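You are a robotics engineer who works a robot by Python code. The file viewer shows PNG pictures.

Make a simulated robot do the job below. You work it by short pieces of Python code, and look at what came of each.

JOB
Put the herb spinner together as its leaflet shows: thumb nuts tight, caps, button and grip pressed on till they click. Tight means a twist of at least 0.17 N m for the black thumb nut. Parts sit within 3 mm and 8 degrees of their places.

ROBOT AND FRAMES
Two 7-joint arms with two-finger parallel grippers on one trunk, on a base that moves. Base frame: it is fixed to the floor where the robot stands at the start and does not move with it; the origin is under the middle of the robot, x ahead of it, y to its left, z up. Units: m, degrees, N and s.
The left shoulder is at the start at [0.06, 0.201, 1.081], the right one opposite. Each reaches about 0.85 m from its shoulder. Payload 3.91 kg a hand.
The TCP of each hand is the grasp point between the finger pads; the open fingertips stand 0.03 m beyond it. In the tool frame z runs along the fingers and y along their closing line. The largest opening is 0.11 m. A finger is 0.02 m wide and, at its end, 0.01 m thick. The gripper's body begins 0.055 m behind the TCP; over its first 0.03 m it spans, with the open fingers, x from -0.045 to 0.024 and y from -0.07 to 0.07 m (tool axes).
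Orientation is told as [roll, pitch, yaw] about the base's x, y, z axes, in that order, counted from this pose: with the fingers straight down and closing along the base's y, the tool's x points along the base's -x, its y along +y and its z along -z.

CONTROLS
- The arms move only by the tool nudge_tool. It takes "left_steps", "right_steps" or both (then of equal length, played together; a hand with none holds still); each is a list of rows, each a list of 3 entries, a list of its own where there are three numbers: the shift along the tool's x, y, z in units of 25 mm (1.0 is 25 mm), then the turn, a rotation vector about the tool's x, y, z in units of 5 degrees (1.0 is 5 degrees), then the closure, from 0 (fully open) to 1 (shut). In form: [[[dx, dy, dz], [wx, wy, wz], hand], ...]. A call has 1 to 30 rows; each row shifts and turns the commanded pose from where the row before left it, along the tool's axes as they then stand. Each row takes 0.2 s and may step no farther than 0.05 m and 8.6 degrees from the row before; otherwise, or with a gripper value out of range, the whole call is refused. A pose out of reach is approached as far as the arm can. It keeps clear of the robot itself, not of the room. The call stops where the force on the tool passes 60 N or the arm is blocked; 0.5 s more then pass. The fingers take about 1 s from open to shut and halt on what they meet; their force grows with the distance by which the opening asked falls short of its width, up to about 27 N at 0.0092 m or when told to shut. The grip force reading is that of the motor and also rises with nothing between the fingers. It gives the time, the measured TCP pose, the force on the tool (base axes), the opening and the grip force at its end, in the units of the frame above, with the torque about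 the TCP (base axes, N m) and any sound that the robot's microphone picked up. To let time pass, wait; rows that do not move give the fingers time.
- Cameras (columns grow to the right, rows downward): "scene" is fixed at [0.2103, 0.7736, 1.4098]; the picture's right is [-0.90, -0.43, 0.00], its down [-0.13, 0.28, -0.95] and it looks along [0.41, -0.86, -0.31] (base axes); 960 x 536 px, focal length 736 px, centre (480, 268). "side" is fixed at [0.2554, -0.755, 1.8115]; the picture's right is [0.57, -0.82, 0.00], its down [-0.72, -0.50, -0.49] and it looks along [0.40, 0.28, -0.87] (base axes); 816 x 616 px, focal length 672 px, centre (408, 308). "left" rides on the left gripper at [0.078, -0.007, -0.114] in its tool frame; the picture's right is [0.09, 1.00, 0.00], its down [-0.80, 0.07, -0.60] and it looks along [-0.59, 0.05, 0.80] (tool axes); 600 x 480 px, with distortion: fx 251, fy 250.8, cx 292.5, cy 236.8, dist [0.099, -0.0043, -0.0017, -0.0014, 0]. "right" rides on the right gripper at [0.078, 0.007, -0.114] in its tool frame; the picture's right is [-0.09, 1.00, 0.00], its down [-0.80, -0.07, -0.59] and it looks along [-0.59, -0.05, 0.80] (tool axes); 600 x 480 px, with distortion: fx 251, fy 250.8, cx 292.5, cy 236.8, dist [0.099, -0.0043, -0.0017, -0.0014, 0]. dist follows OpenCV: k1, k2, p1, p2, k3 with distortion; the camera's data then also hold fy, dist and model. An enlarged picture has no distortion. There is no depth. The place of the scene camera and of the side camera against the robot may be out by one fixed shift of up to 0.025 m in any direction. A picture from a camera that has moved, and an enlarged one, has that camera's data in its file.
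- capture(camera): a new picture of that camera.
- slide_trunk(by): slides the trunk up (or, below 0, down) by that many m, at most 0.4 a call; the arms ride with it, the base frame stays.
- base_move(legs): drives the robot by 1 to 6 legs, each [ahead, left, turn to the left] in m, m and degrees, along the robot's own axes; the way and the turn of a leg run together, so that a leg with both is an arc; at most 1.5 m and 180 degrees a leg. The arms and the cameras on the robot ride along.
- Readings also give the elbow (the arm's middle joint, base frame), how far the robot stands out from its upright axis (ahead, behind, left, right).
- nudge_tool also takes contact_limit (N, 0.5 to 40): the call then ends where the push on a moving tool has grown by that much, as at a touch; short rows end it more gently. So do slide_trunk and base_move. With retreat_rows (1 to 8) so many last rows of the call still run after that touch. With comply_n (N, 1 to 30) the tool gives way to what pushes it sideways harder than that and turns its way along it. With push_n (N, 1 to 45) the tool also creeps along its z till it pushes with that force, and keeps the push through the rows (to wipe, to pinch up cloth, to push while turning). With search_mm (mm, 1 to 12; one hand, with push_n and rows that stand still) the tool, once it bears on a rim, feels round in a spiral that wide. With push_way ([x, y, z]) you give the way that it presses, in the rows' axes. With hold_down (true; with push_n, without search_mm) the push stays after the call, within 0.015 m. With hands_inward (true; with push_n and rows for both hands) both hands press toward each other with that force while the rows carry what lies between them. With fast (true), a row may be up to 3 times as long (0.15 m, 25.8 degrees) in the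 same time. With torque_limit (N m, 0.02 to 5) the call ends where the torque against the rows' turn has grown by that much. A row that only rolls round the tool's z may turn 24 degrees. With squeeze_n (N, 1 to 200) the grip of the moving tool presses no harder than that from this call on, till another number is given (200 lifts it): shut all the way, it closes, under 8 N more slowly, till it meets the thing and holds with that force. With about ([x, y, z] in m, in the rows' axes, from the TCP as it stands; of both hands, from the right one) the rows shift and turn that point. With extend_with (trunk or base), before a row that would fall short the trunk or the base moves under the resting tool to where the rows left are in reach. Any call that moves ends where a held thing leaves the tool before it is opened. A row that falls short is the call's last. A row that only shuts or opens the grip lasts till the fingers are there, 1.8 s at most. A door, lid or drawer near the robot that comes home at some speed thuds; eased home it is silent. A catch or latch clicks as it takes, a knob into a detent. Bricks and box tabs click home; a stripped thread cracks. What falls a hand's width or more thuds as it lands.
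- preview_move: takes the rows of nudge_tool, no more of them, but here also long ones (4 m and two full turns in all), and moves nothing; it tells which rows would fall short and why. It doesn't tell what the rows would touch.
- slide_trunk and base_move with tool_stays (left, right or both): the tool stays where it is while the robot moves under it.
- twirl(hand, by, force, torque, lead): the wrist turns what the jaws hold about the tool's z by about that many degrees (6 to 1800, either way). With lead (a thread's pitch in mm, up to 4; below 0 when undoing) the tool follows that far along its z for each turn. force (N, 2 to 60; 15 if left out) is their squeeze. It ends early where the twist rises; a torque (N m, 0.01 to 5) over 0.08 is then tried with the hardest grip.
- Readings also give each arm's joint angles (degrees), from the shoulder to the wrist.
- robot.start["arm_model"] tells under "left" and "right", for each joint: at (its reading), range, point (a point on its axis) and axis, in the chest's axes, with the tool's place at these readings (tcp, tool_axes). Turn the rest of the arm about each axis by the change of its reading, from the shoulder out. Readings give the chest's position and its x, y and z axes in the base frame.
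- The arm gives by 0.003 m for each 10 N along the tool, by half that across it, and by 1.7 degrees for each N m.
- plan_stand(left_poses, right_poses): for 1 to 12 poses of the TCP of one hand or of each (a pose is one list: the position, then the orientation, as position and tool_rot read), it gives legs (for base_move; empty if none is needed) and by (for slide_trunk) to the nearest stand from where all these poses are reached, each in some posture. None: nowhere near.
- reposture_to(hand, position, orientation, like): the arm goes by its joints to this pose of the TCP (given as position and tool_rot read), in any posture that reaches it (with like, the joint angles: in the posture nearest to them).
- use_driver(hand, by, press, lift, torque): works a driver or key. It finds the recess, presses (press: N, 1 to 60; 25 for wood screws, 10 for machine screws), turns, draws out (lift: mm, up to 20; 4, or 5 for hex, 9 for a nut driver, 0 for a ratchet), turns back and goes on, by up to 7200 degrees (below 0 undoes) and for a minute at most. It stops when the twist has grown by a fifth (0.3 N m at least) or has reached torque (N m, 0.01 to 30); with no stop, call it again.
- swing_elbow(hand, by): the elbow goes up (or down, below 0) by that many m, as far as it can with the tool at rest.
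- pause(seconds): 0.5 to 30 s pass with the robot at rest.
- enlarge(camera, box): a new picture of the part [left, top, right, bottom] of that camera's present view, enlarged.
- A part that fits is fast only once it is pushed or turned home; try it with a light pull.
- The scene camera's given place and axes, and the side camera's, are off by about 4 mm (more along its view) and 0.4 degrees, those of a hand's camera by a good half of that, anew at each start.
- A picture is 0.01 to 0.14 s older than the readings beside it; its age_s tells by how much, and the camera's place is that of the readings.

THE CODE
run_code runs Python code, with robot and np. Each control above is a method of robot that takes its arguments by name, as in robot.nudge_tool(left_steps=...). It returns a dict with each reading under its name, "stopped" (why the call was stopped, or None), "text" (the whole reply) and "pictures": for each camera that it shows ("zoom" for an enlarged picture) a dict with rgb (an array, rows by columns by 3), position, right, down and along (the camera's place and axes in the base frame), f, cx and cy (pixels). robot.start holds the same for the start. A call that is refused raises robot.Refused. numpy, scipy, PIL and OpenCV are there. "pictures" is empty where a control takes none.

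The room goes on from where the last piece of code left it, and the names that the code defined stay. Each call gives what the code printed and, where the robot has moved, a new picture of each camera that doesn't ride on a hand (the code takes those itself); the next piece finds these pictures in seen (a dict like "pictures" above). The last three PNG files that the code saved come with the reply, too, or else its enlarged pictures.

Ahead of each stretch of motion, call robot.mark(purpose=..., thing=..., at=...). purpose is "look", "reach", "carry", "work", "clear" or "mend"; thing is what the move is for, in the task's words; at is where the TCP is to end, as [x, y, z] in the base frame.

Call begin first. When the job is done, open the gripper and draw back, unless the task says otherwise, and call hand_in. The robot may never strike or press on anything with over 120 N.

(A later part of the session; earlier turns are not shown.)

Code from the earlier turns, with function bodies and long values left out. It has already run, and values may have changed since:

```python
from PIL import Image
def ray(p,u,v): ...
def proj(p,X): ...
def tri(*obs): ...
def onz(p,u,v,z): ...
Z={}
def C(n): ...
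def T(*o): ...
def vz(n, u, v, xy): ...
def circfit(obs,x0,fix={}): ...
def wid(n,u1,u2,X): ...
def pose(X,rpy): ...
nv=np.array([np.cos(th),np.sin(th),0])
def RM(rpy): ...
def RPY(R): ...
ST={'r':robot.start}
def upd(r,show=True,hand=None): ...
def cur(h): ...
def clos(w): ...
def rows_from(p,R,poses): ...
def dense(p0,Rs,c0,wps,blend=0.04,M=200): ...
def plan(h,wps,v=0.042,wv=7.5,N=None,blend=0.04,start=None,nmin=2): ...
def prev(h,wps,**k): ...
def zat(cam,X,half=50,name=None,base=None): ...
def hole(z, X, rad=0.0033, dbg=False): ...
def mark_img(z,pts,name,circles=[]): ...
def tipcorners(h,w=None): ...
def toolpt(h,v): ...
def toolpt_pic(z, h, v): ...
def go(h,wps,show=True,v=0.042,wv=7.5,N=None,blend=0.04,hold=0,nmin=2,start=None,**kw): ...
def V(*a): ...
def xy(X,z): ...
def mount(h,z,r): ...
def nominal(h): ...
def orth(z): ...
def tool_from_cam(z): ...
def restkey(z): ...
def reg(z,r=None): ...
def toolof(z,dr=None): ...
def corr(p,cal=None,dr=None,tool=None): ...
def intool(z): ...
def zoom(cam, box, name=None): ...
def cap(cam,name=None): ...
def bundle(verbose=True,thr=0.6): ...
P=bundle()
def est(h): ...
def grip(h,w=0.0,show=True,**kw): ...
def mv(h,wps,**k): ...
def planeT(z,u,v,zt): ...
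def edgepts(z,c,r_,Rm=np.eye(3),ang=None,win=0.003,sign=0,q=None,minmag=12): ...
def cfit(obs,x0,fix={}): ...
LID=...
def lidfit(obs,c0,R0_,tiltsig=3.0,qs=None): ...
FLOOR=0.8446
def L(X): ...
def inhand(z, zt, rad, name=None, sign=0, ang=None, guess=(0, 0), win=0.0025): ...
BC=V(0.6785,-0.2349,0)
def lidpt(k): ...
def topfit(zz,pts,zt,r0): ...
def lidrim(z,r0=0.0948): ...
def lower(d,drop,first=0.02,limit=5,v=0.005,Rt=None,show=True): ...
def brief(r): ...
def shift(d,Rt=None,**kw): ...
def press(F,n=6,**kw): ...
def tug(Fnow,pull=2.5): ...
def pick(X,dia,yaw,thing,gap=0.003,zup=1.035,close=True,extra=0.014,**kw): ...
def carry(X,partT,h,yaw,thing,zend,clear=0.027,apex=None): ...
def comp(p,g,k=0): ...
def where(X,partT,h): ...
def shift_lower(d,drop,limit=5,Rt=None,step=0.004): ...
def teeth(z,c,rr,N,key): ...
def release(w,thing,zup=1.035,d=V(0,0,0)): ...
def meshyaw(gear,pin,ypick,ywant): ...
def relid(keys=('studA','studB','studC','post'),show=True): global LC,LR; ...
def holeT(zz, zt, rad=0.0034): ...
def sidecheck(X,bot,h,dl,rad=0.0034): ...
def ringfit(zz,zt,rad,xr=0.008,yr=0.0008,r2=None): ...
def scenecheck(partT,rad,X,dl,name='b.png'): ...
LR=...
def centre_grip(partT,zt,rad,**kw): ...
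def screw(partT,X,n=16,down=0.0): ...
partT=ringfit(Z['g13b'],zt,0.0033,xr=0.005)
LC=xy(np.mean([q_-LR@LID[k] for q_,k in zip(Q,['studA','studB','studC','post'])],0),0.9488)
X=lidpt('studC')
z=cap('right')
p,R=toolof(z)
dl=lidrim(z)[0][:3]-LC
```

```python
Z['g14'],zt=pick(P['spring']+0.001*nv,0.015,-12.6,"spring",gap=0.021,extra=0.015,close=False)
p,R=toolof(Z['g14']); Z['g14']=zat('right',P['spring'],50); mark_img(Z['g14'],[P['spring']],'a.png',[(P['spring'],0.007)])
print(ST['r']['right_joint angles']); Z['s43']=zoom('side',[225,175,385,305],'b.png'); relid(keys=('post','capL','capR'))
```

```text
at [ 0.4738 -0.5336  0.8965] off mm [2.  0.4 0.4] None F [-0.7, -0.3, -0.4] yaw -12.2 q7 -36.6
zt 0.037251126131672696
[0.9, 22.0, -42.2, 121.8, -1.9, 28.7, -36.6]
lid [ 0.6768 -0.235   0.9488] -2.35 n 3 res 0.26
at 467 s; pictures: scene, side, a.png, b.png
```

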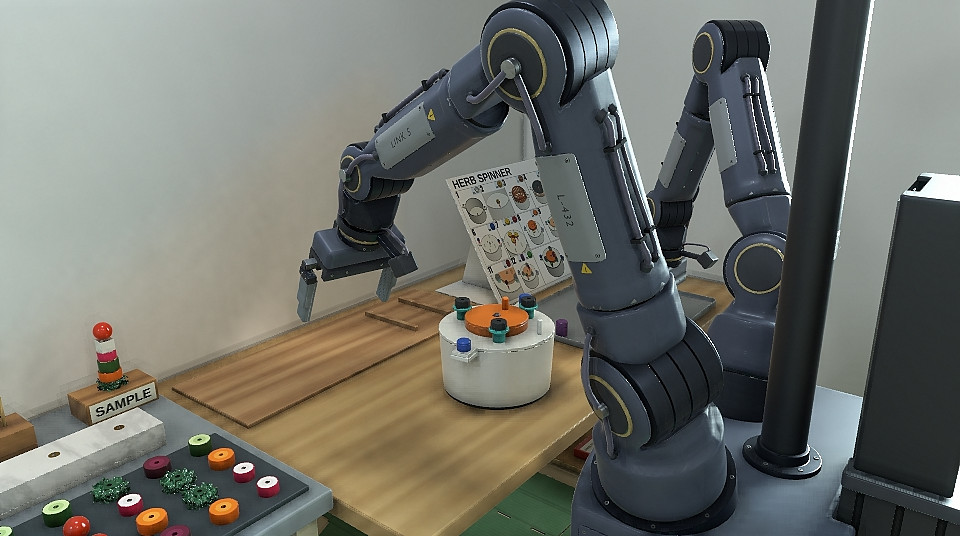

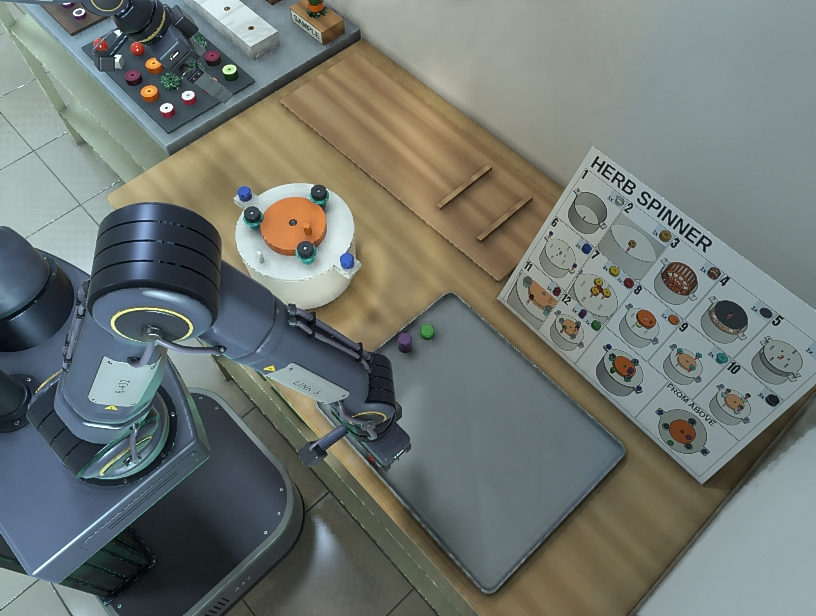

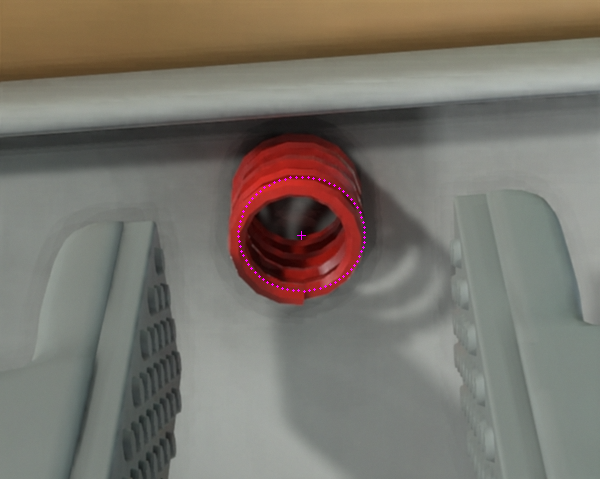

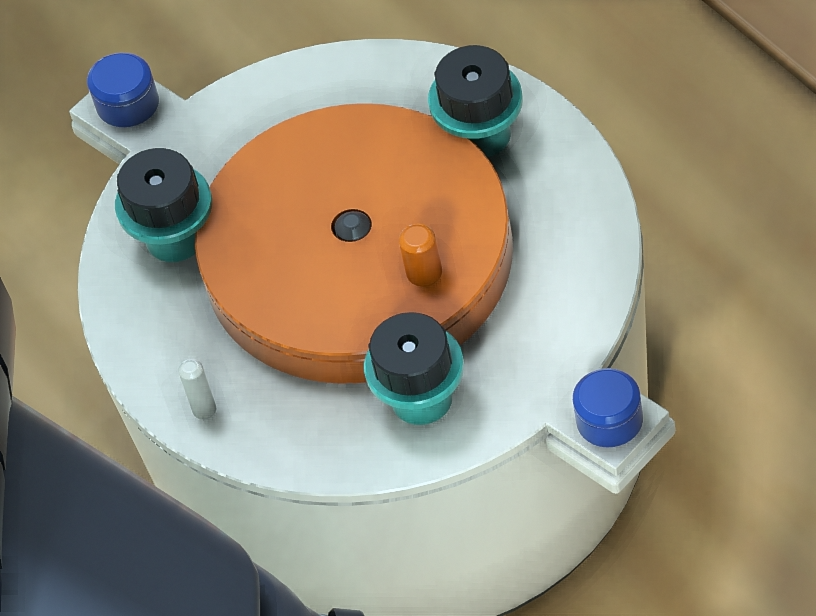

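```python
q=C('g14'); sp=onz(q,296,239,0.8585); wall=onz(q,300,120,0.852); print(sp,(sp-wall)@nv)
Q=[onz(C('s43'),u,v,0.9488+LID[k][2]) for k,u,v in [('studA',155.5,180),('studB',472.5,76),('studC',408.5,346.5),('post',191,367)]]
LC,LR=lidfit([('s43',k,u,v) for k,u,v in [('studA',155.5,180),('studB',472.5,76),('studC',408.5,346.5),('post',191,367)]],LC,LR,0.02)
LC=xy(np.mean([q_-LR@LID[k] for q_,k in zip(Q,['studA','studB','studC','post'])],0),0.9488); print(LC)
g=xy(sp+0.002*nv,0.8795)
r=mv('right',[(xy(g,0.888),None,None,0.004),(g,None)],v=0.008,show=False)
r=grip('right',squeeze_n=8,show=False); print(r['right_grip_width'],r['right_grip_force'],r['right_ft_force'])
z=cap('right'); p,R=toolof(z); zt=p[2]-0.8585; Z['g14b']=zat('right',p+R@V(0,0,zt),50,'a.png',base=z); print(p,zt)
```

```text
[ 0.4715 -0.5347  0.8585] 0.011244321978529025
lid [ 0.6759 -0.2351  0.9503] [ 0.05  0.03 -2.16] res [ 0.3  0.2 -0.1 -0.   0.2 -0.2 -0.5  0. ]
[ 0.6766 -0.2341  0.9488]
0.015 7.8 [0.5, 0.1, -0.1]
[ 0.4728 -0.535   0.8797] 0.02120283146113011
at 470 s; pictures: scene, side, a.png
```

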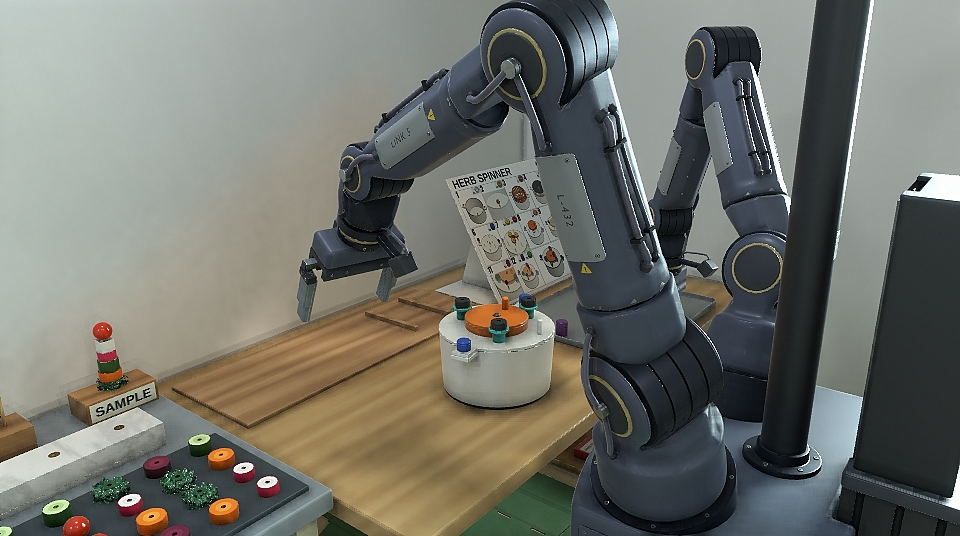

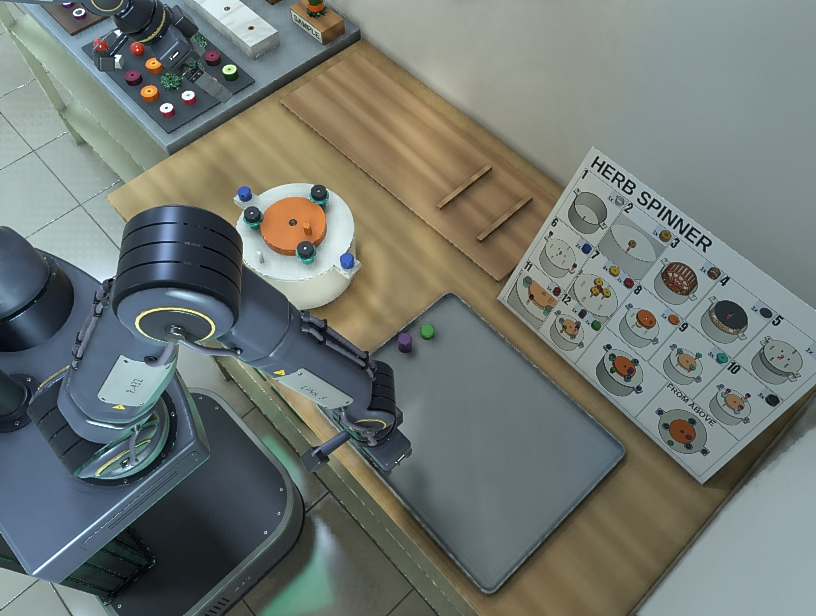

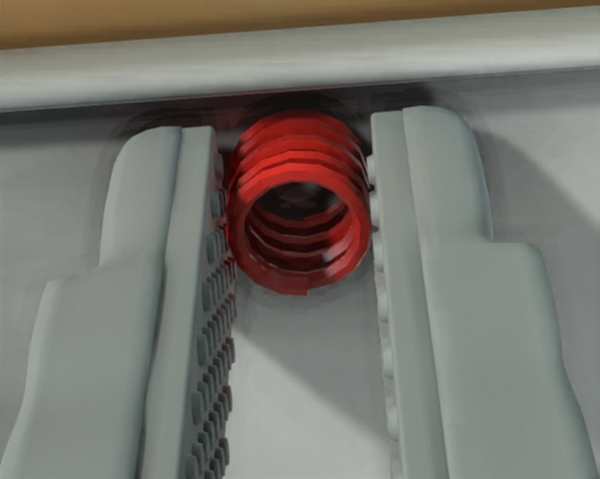

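```python
partT=planeT(Z['g14b'],299,228,zt+0.0005); print(partT)
OFF=V(0.001,-0.001,0.0)
X=lidpt('post'); Z['h14'],dl,bot=carry(X,partT,0.0145,-4,"spring",0.949,clear=0.006)
Z['c44']=scenecheck(partT,0.0075,X,dl)
```

```text
[0.0012 0.     0.0217]
None w 0.015 rot [-0.1, 0.2, -4.4] q7 21.9 lid fit [ 0.7 -1.  -1.4] (0.24, 59, 86)
pin-part mm [ 0.5 -0.5 -4.3]
at 473 s; pictures: scene, side, a.png, b.png
```

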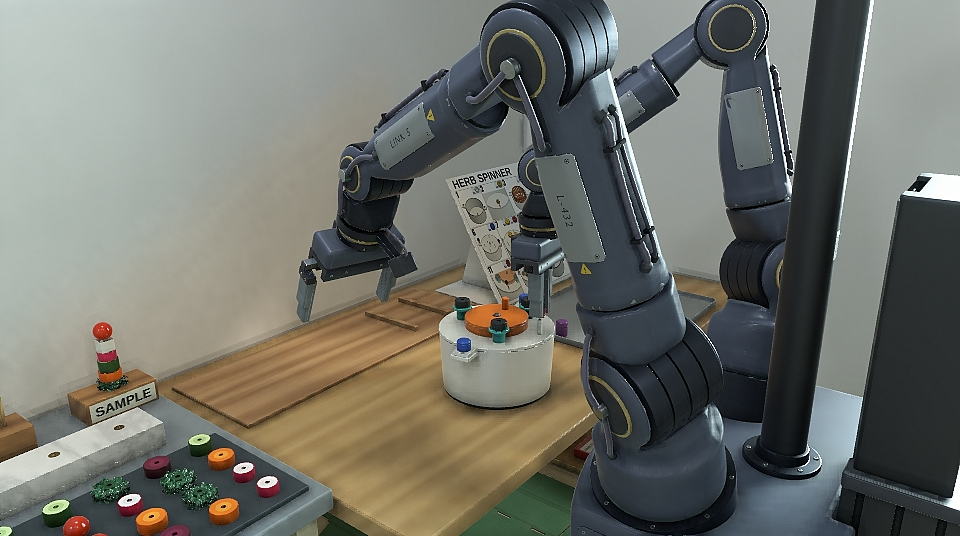

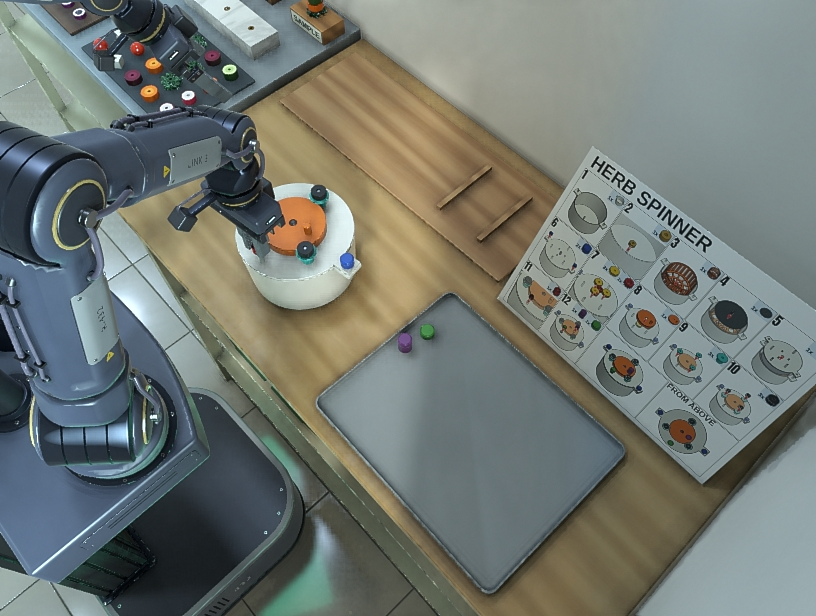

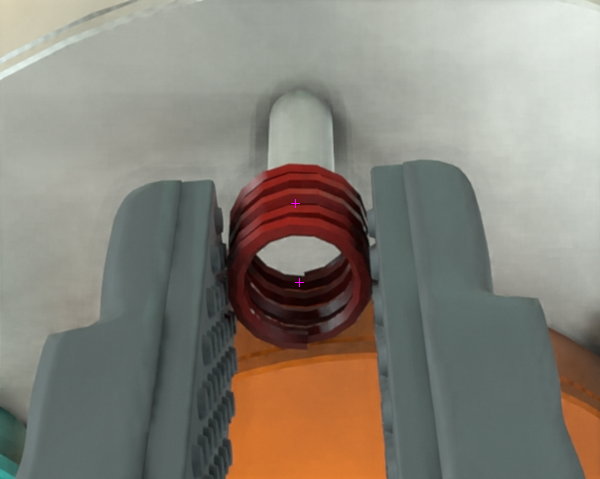

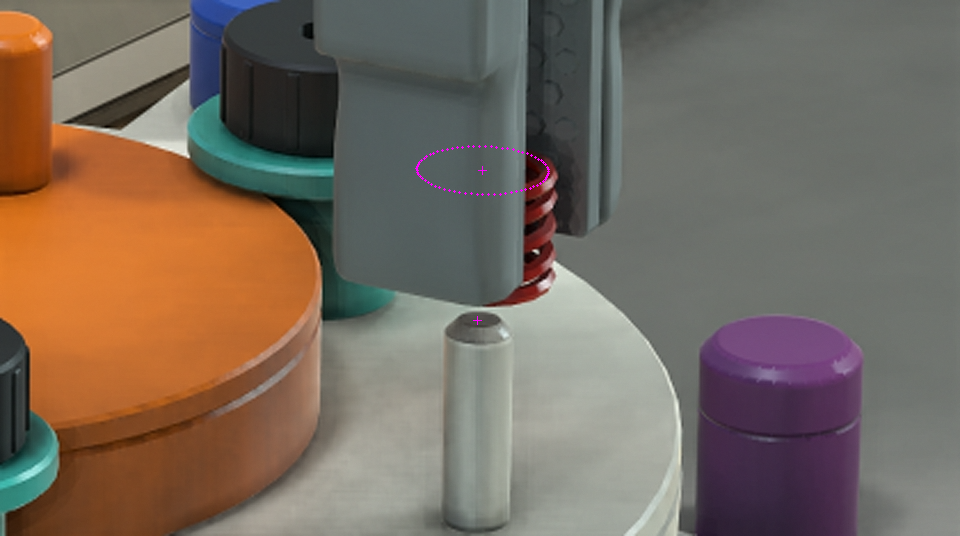

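```python
r=shift_lower(V(0.0013,0.0002,0),0.0293,limit=4,step=0.005)
e=where(X,partT,0.0145); p,R=est('right'); zat('right',p+R@partT,50,'a.png');
```

```text
went [  1.6  -1.3 -27.6] F [-0.2, 1.0, -0.6] M [0.03, 0.01, 0.0] stop:  None
lid fit [ 1.2 -1.6 -1.2] (0.21, 56, 70) pin tip - part bottom mm [-0.6  0.2 23.5]
at 476 s; pictures: scene, side, a.png
```

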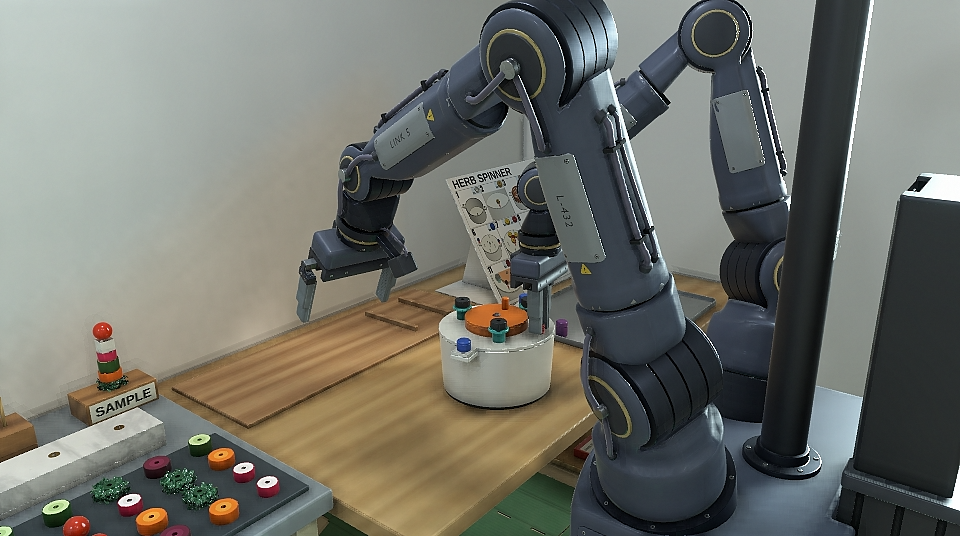

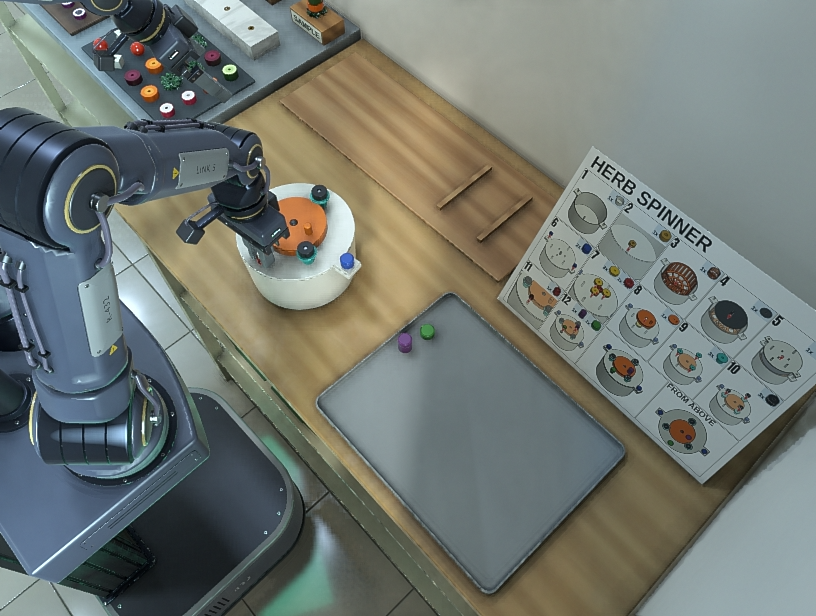

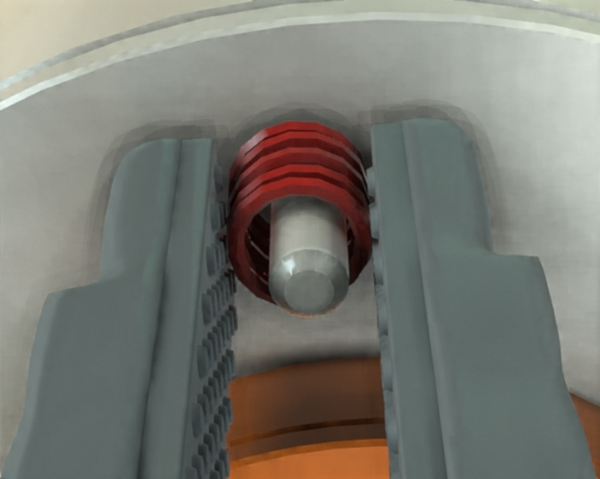

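```python
release(0.026,"spring")
Z['g15'],zt=pick(P['purple'],0.022,-10,"purple grip",gap=0.0145,extra=0.015,squeeze_n=200)
Image.fromarray(Z['g15']['rgb']).save('a.png'); Z['s45']=zoom('side',[225,175,385,305],'b.png'); Z['c45']=zoom('scene',[435,280,565,360],'c.png')
```

```text
at [ 0.6459 -0.4707  0.8897] off mm [ 1.  -1.5  0.1] None F [-0.2, 0.1, 0.0] yaw -9.7 q7 -15.6
width 0.0217 gf 27.0 F [-1.1, -0.9, 0.3]
zt 0.016012345956512686
at 481 s; pictures: scene, side, a.png, b.png, c.png
```

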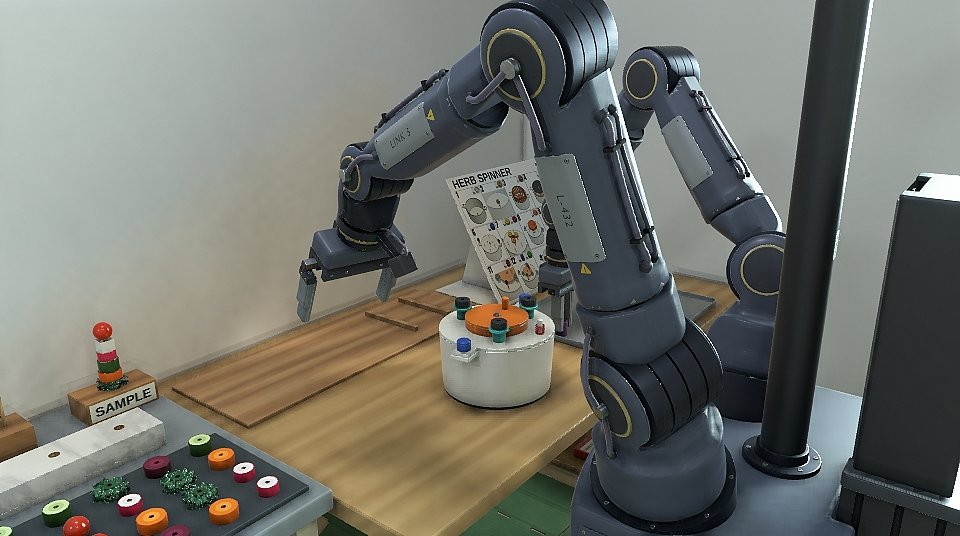

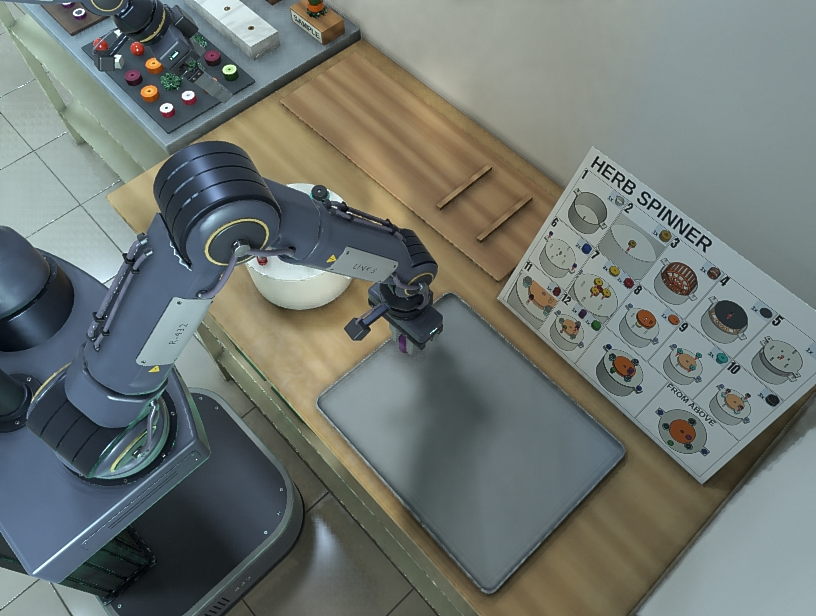

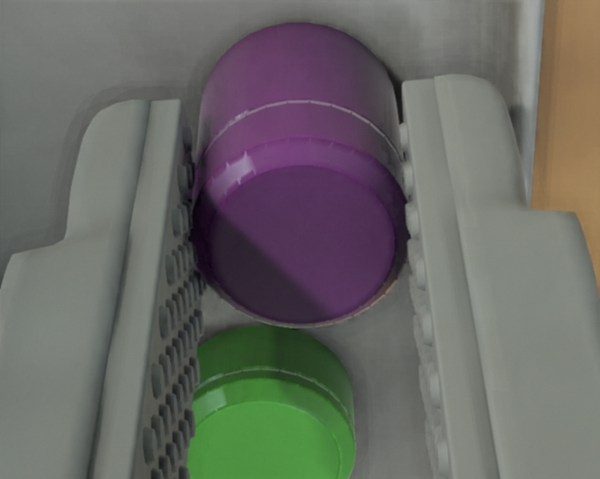

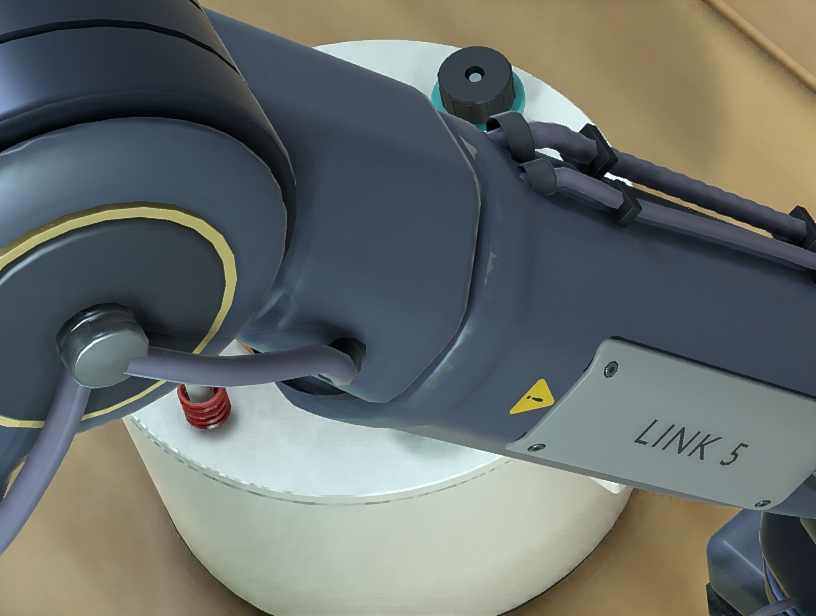

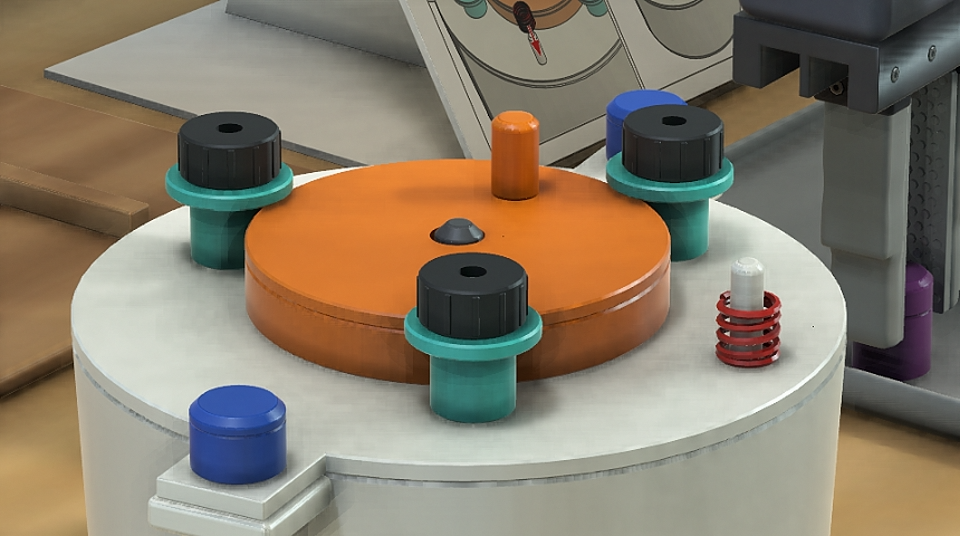

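```python
zt+=0.0007; partT=topfit(Z['g15'],[(210,248),(397,240),(302,165),(305,323),(236,190),(369,186),(238,302),(371,297)],zt,0.009)
print(T(('s43',417,236),('c45',515.5,115))); 
d_=onz(C('s45'),475,76.5,0.9808)-onz(C('s43'),472.5,76,0.9808); print(d_)
LC=LC+d_; CP=onz(C('s43'),417,236,0.9858)+d_; print(CP,vz('c45',515.5,115,CP))
X=CP; Z['h15'],dl,bot=carry(X,partT,0.029,-4,"purple grip",0.967,clear=0.006)
Z['c46']=scenecheck(partT,0.009,X,dl)
```

```text
in hand (array([-0.0016,  0.0002,  0.0167,  0.0095]), 0.07, 8, 8)
(array([ 0.6749, -0.2666,  0.9871]), [0.05996774431740156, 0.059967744317335286])
[ 0.0003 -0.0008 -0.    ]
[ 0.6758 -0.2667  0.9858] (np.float64(0.9869877515647777), np.float64(-0.0007341699104596315))
None w 0.0217 rot [-0.2, -0.1, -4.1] q7 11.9 lid fit [ 0.5 -0.5  0.1] (0.1, 121, 132)
pin-part mm [ 1.6 -3.5 -6.1]
at 483 s; pictures: scene, side, a.png, b.png
```

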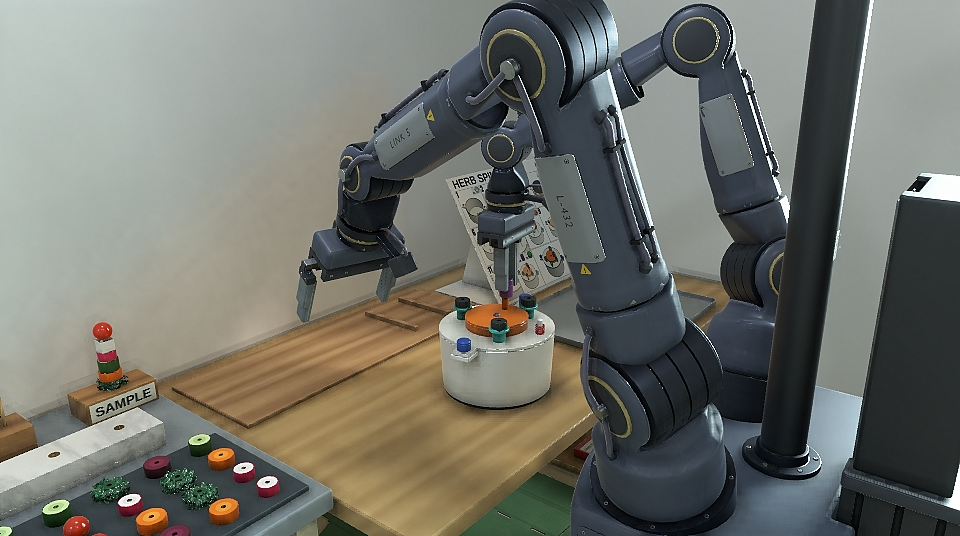

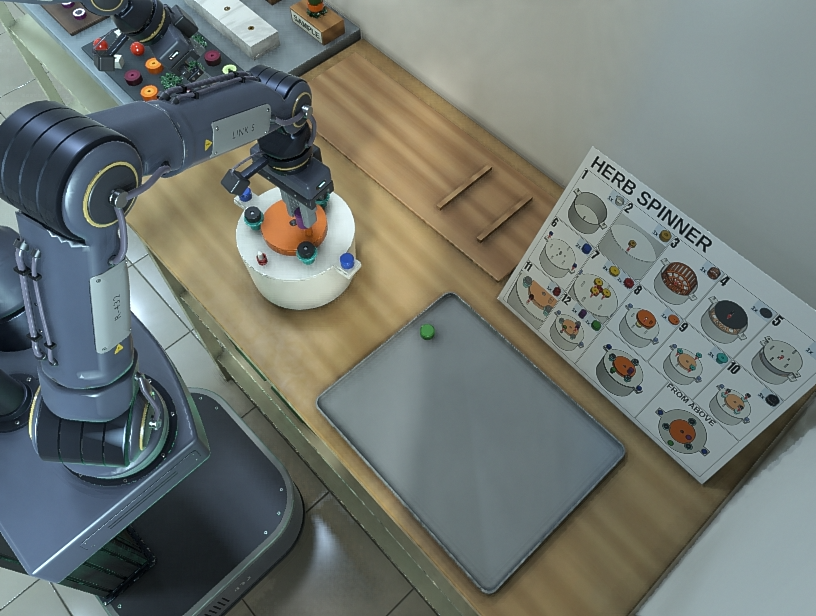

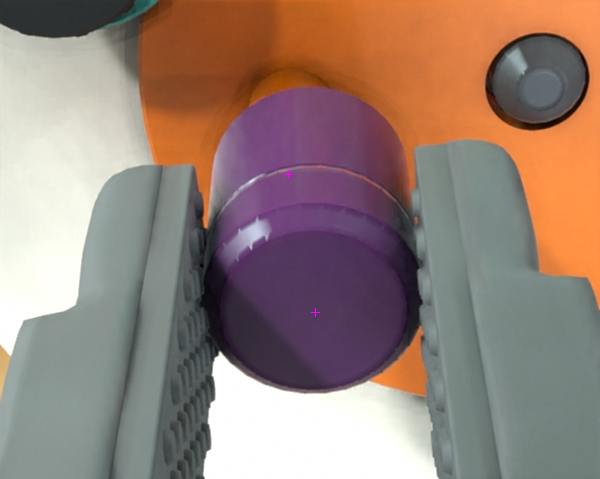

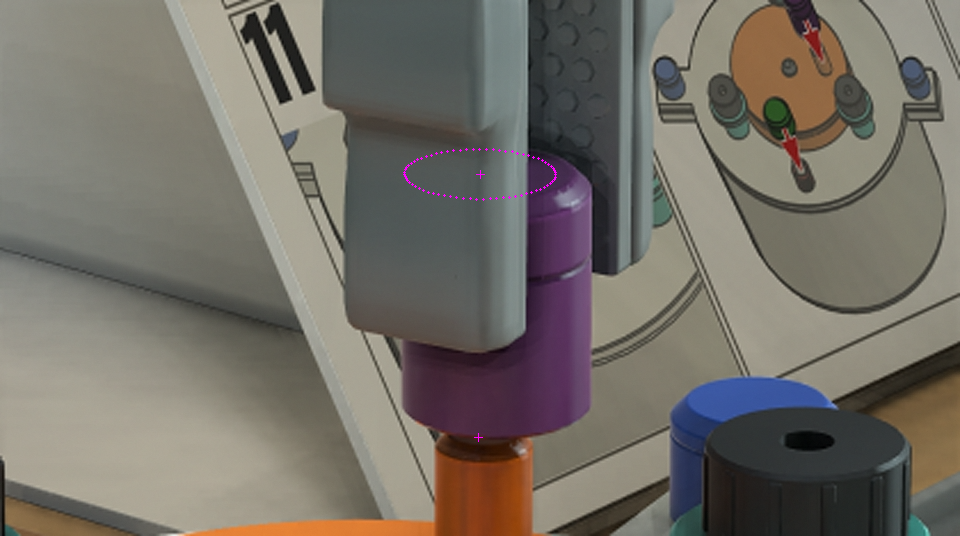

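```python
r=shift_lower(V(0.003,-0.0033,0),0.026,limit=6,step=0.004)
e=where(X,partT,0.029); Z['c47']=zat('scene',X,35,'a.png')
```

```text
went [ 4.2 -4.8 -6. ] F [-0.6, 1.0, 0.5] M [-0.03, -0.01, -0.01] stop: stopped in row 5 (ri None
lid fit [ 1.3 -0.8  0.3] (0.11, 111, 125) pin tip - part bottom mm [-1.8  1.1  0. ]
at 485 s; pictures: scene, side, a.png
```

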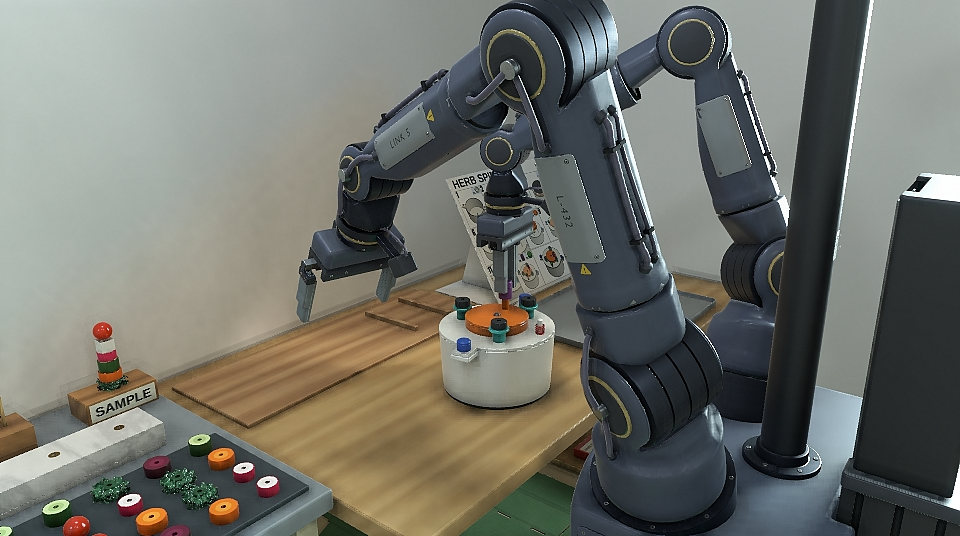

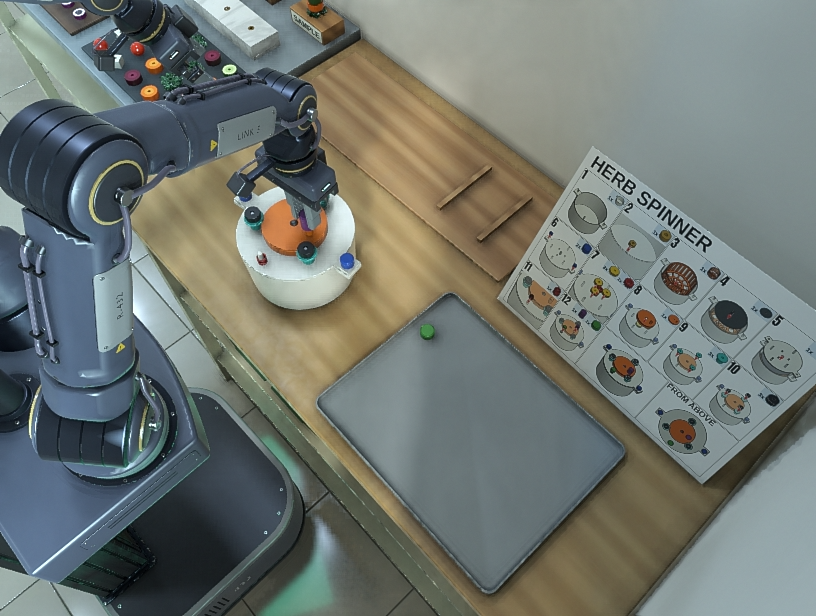

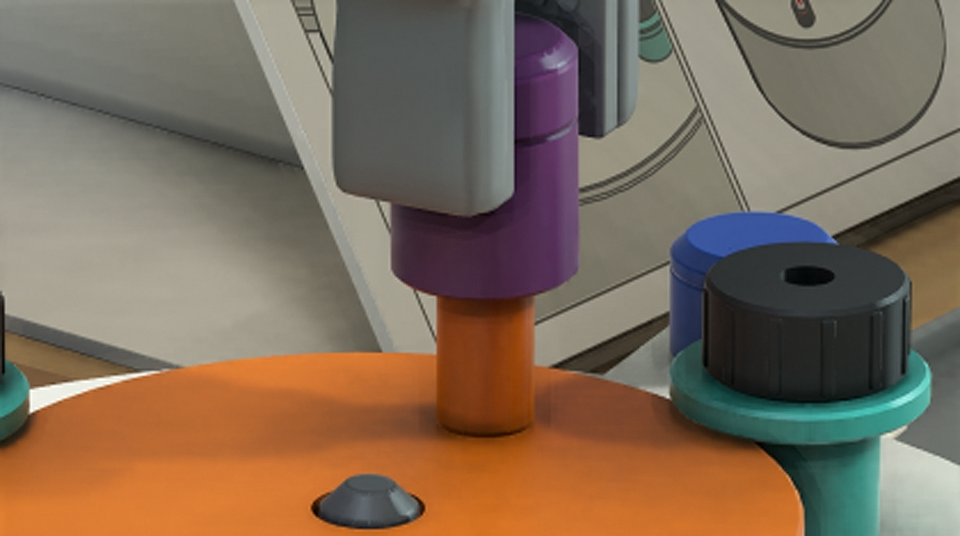

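```python
r=shift_lower(V(-0.0005,0.001,0),0.0205,limit=6,step=0.004)
e=where(X,partT,0.029); Z['c47']=zat('scene',X,35,'a.png')
```

```text
went [ -1.2   0.6 -19. ] F [-1.8, -0.7, 4.0] M [0.08, -0.01, 0.02] stop:  snap
lid fit [ 0.7 -0.1 -0.7] (0.11, 105, 134) pin tip - part bottom mm [-1.3  1.1 18.1]
at 487 s; pictures: scene, side, a.png
```

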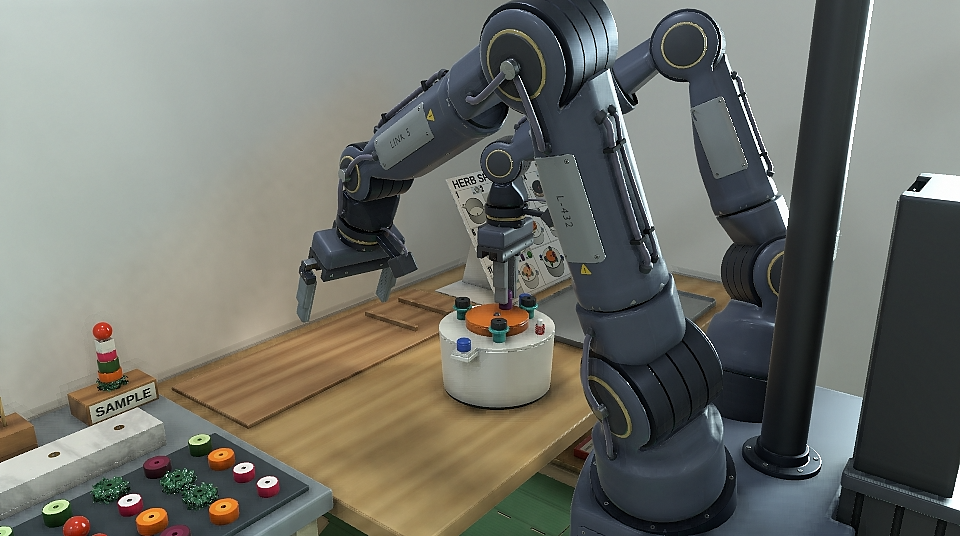

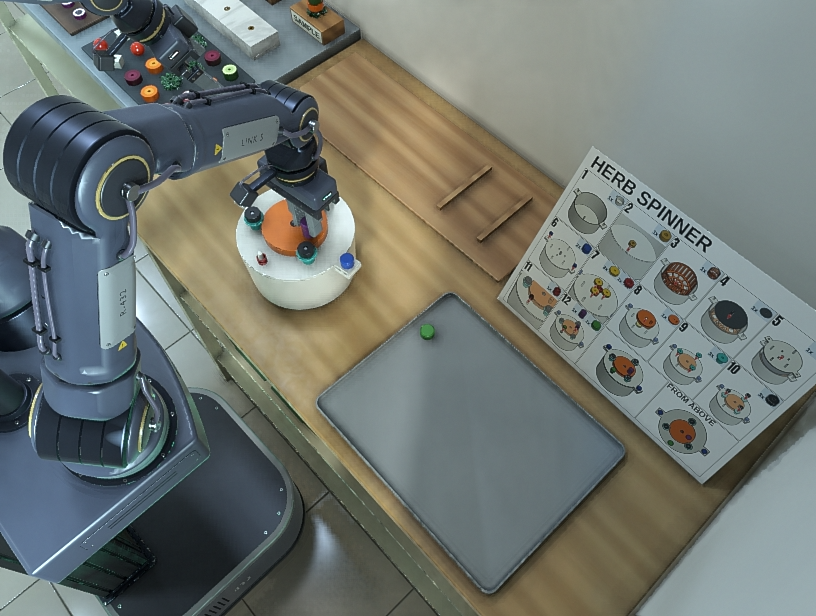

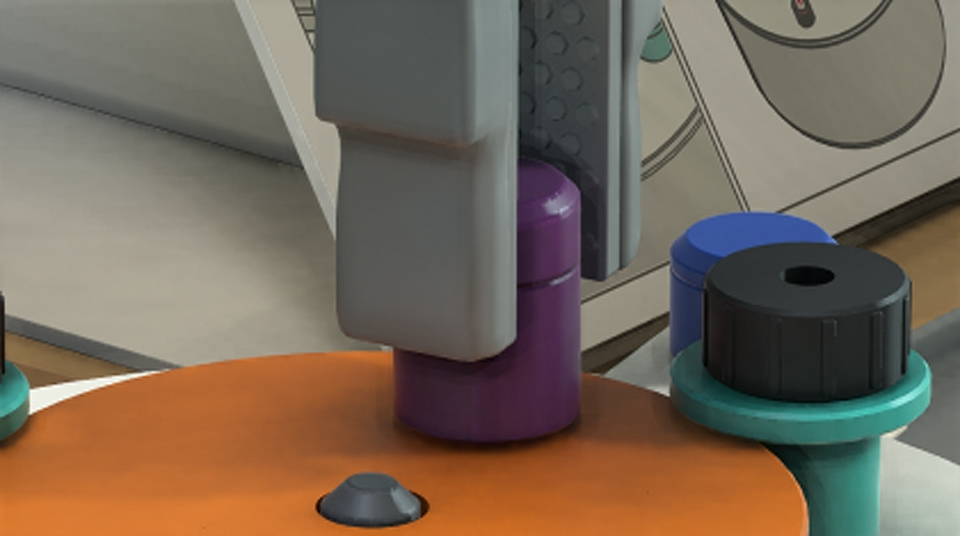

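```python
z=zoom('scene',[435,280,565,360],'a.png')
z=zoom('side',[225,175,385,305],'b.png')
```

```text
at 487 s; pictures: a.png, b.png
```

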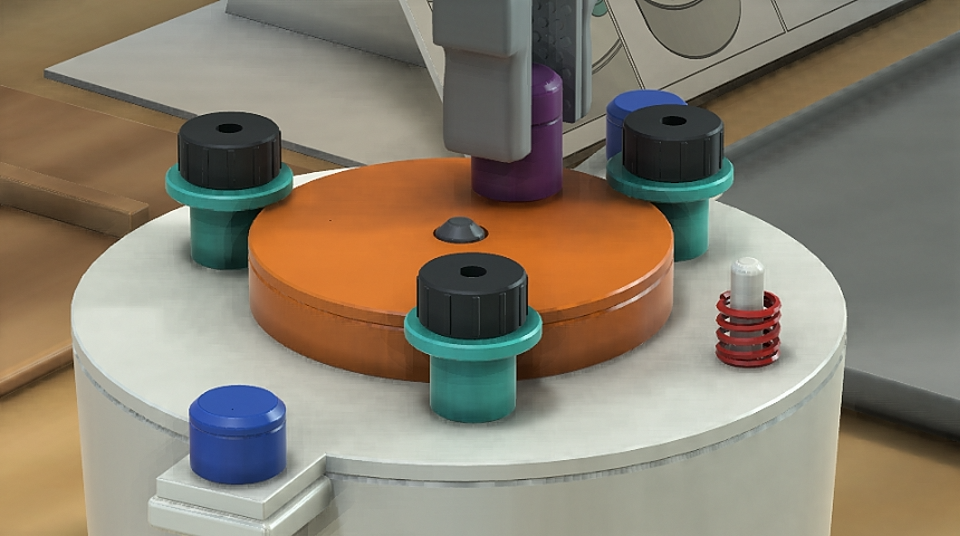

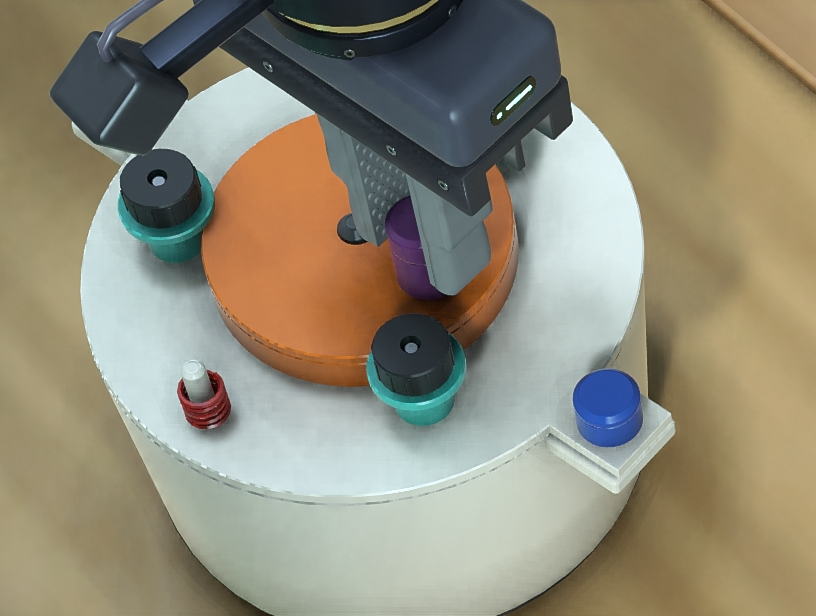

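```python
p,R=est('right'); print(p)
robot.mark(purpose="work",thing="purple grip",at=L(p+V(0,0,-0.001)))
r=press(10,n=4)
print(r['right_ft_force'], r.get('heard'), r['right_grip_width'])
p1,_=est('right')
r=tug(r['right_ft_force'],pull=2)
print(r['right_ft_force'],r['right_grip_width'])
z=zoom('scene',[435,280,565,360],'a.png')
```

```text
[ 0.676  -0.2679  1.0127]
time: 487.5 | right_position: [0.6748, -0.2679, 1.013] | right_tool_rot: [-0.1, -0.2, -4.0] | right_ft_force: [-2.5, -0.2, 9.6] | right_mean force: [-1.62, -0.45, 9.43] | right_moment: [0.08, -0.05, -0.01] | right_grip_width: 0.0217 | right_grip_force: 27.2
went [-0. -0. -0.] [ 0.676  -0.2679  1.0127]
[-2.5, -0.2, 9.6] None 0.0217
pull: mean F [-0.4, 0.31, -1.54] went [ 0.4  0.4 -0. ] None
[-0.8, 1.0, -1.2] 0.0217
at 489 s; pictures: scene, side, a.png
```

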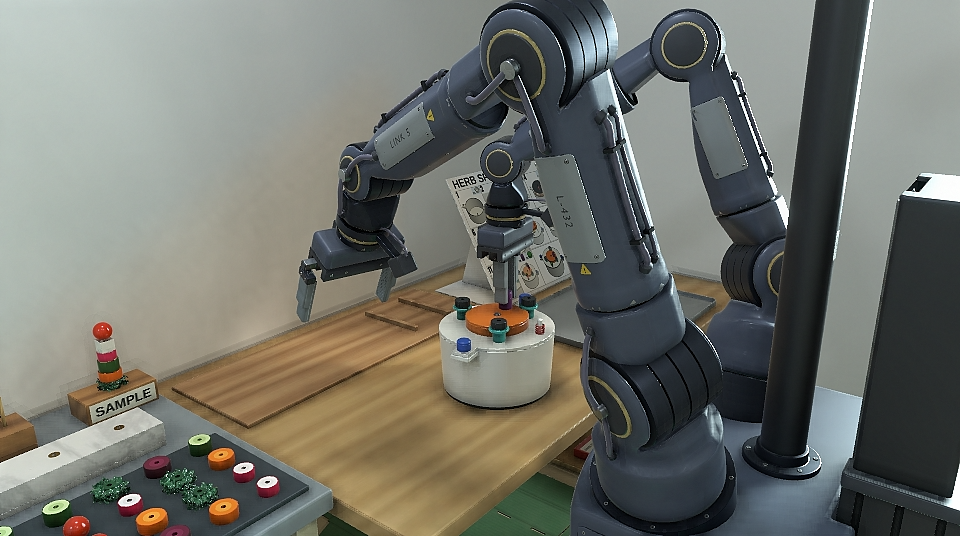

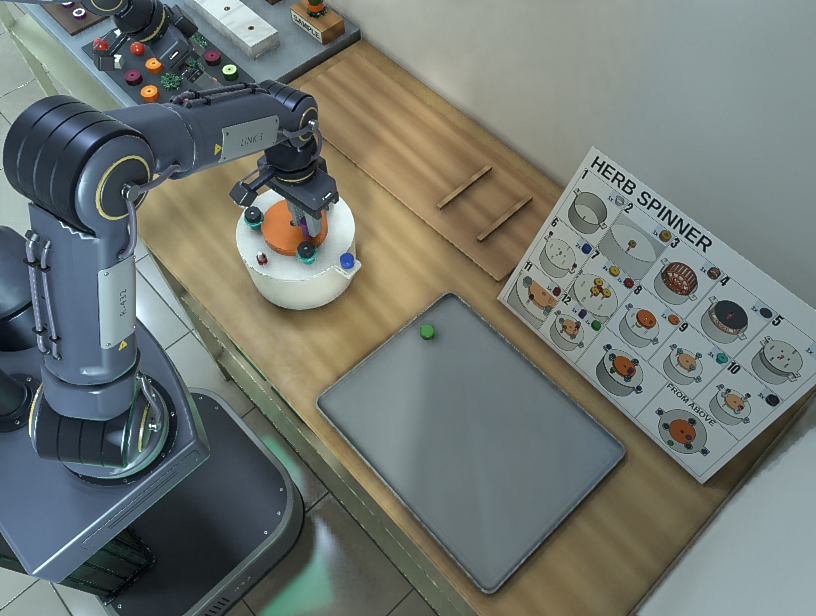

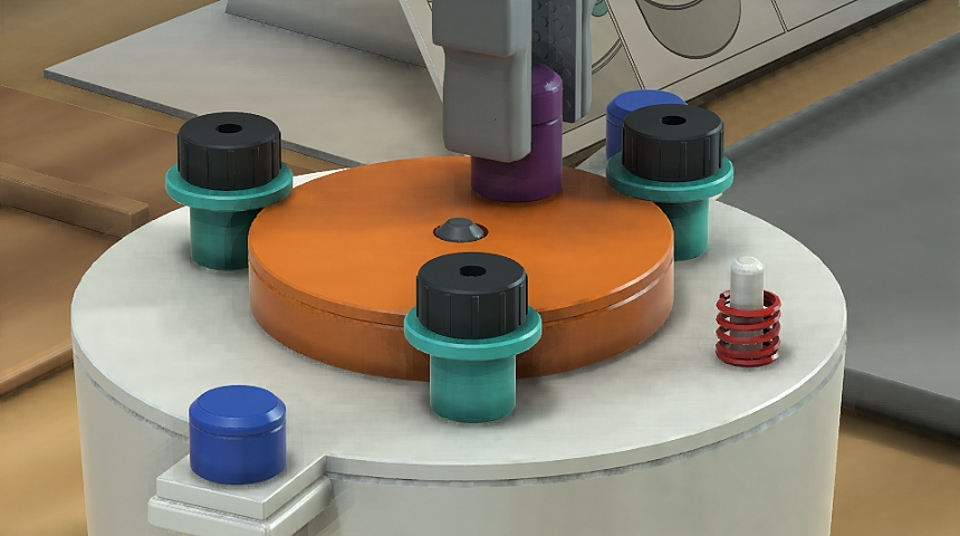

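```python
print(P['green'], lidpt('post'), FLOOR, OFF, BC)
z=zat('side',P['green'],60); mark_img(z,[P['green']],'a.png',[(P['green'],0.012)])
z=zoom('side',[495,265,665,400],'b.png')
```

```text
[ 0.6855 -0.4853  0.8568] [ 0.6    -0.2321  0.9738] 0.8446 [ 0.001 -0.001  0.   ] [ 0.6785 -0.2349  0.    ]
at 489 s; pictures: a.png, b.png
```

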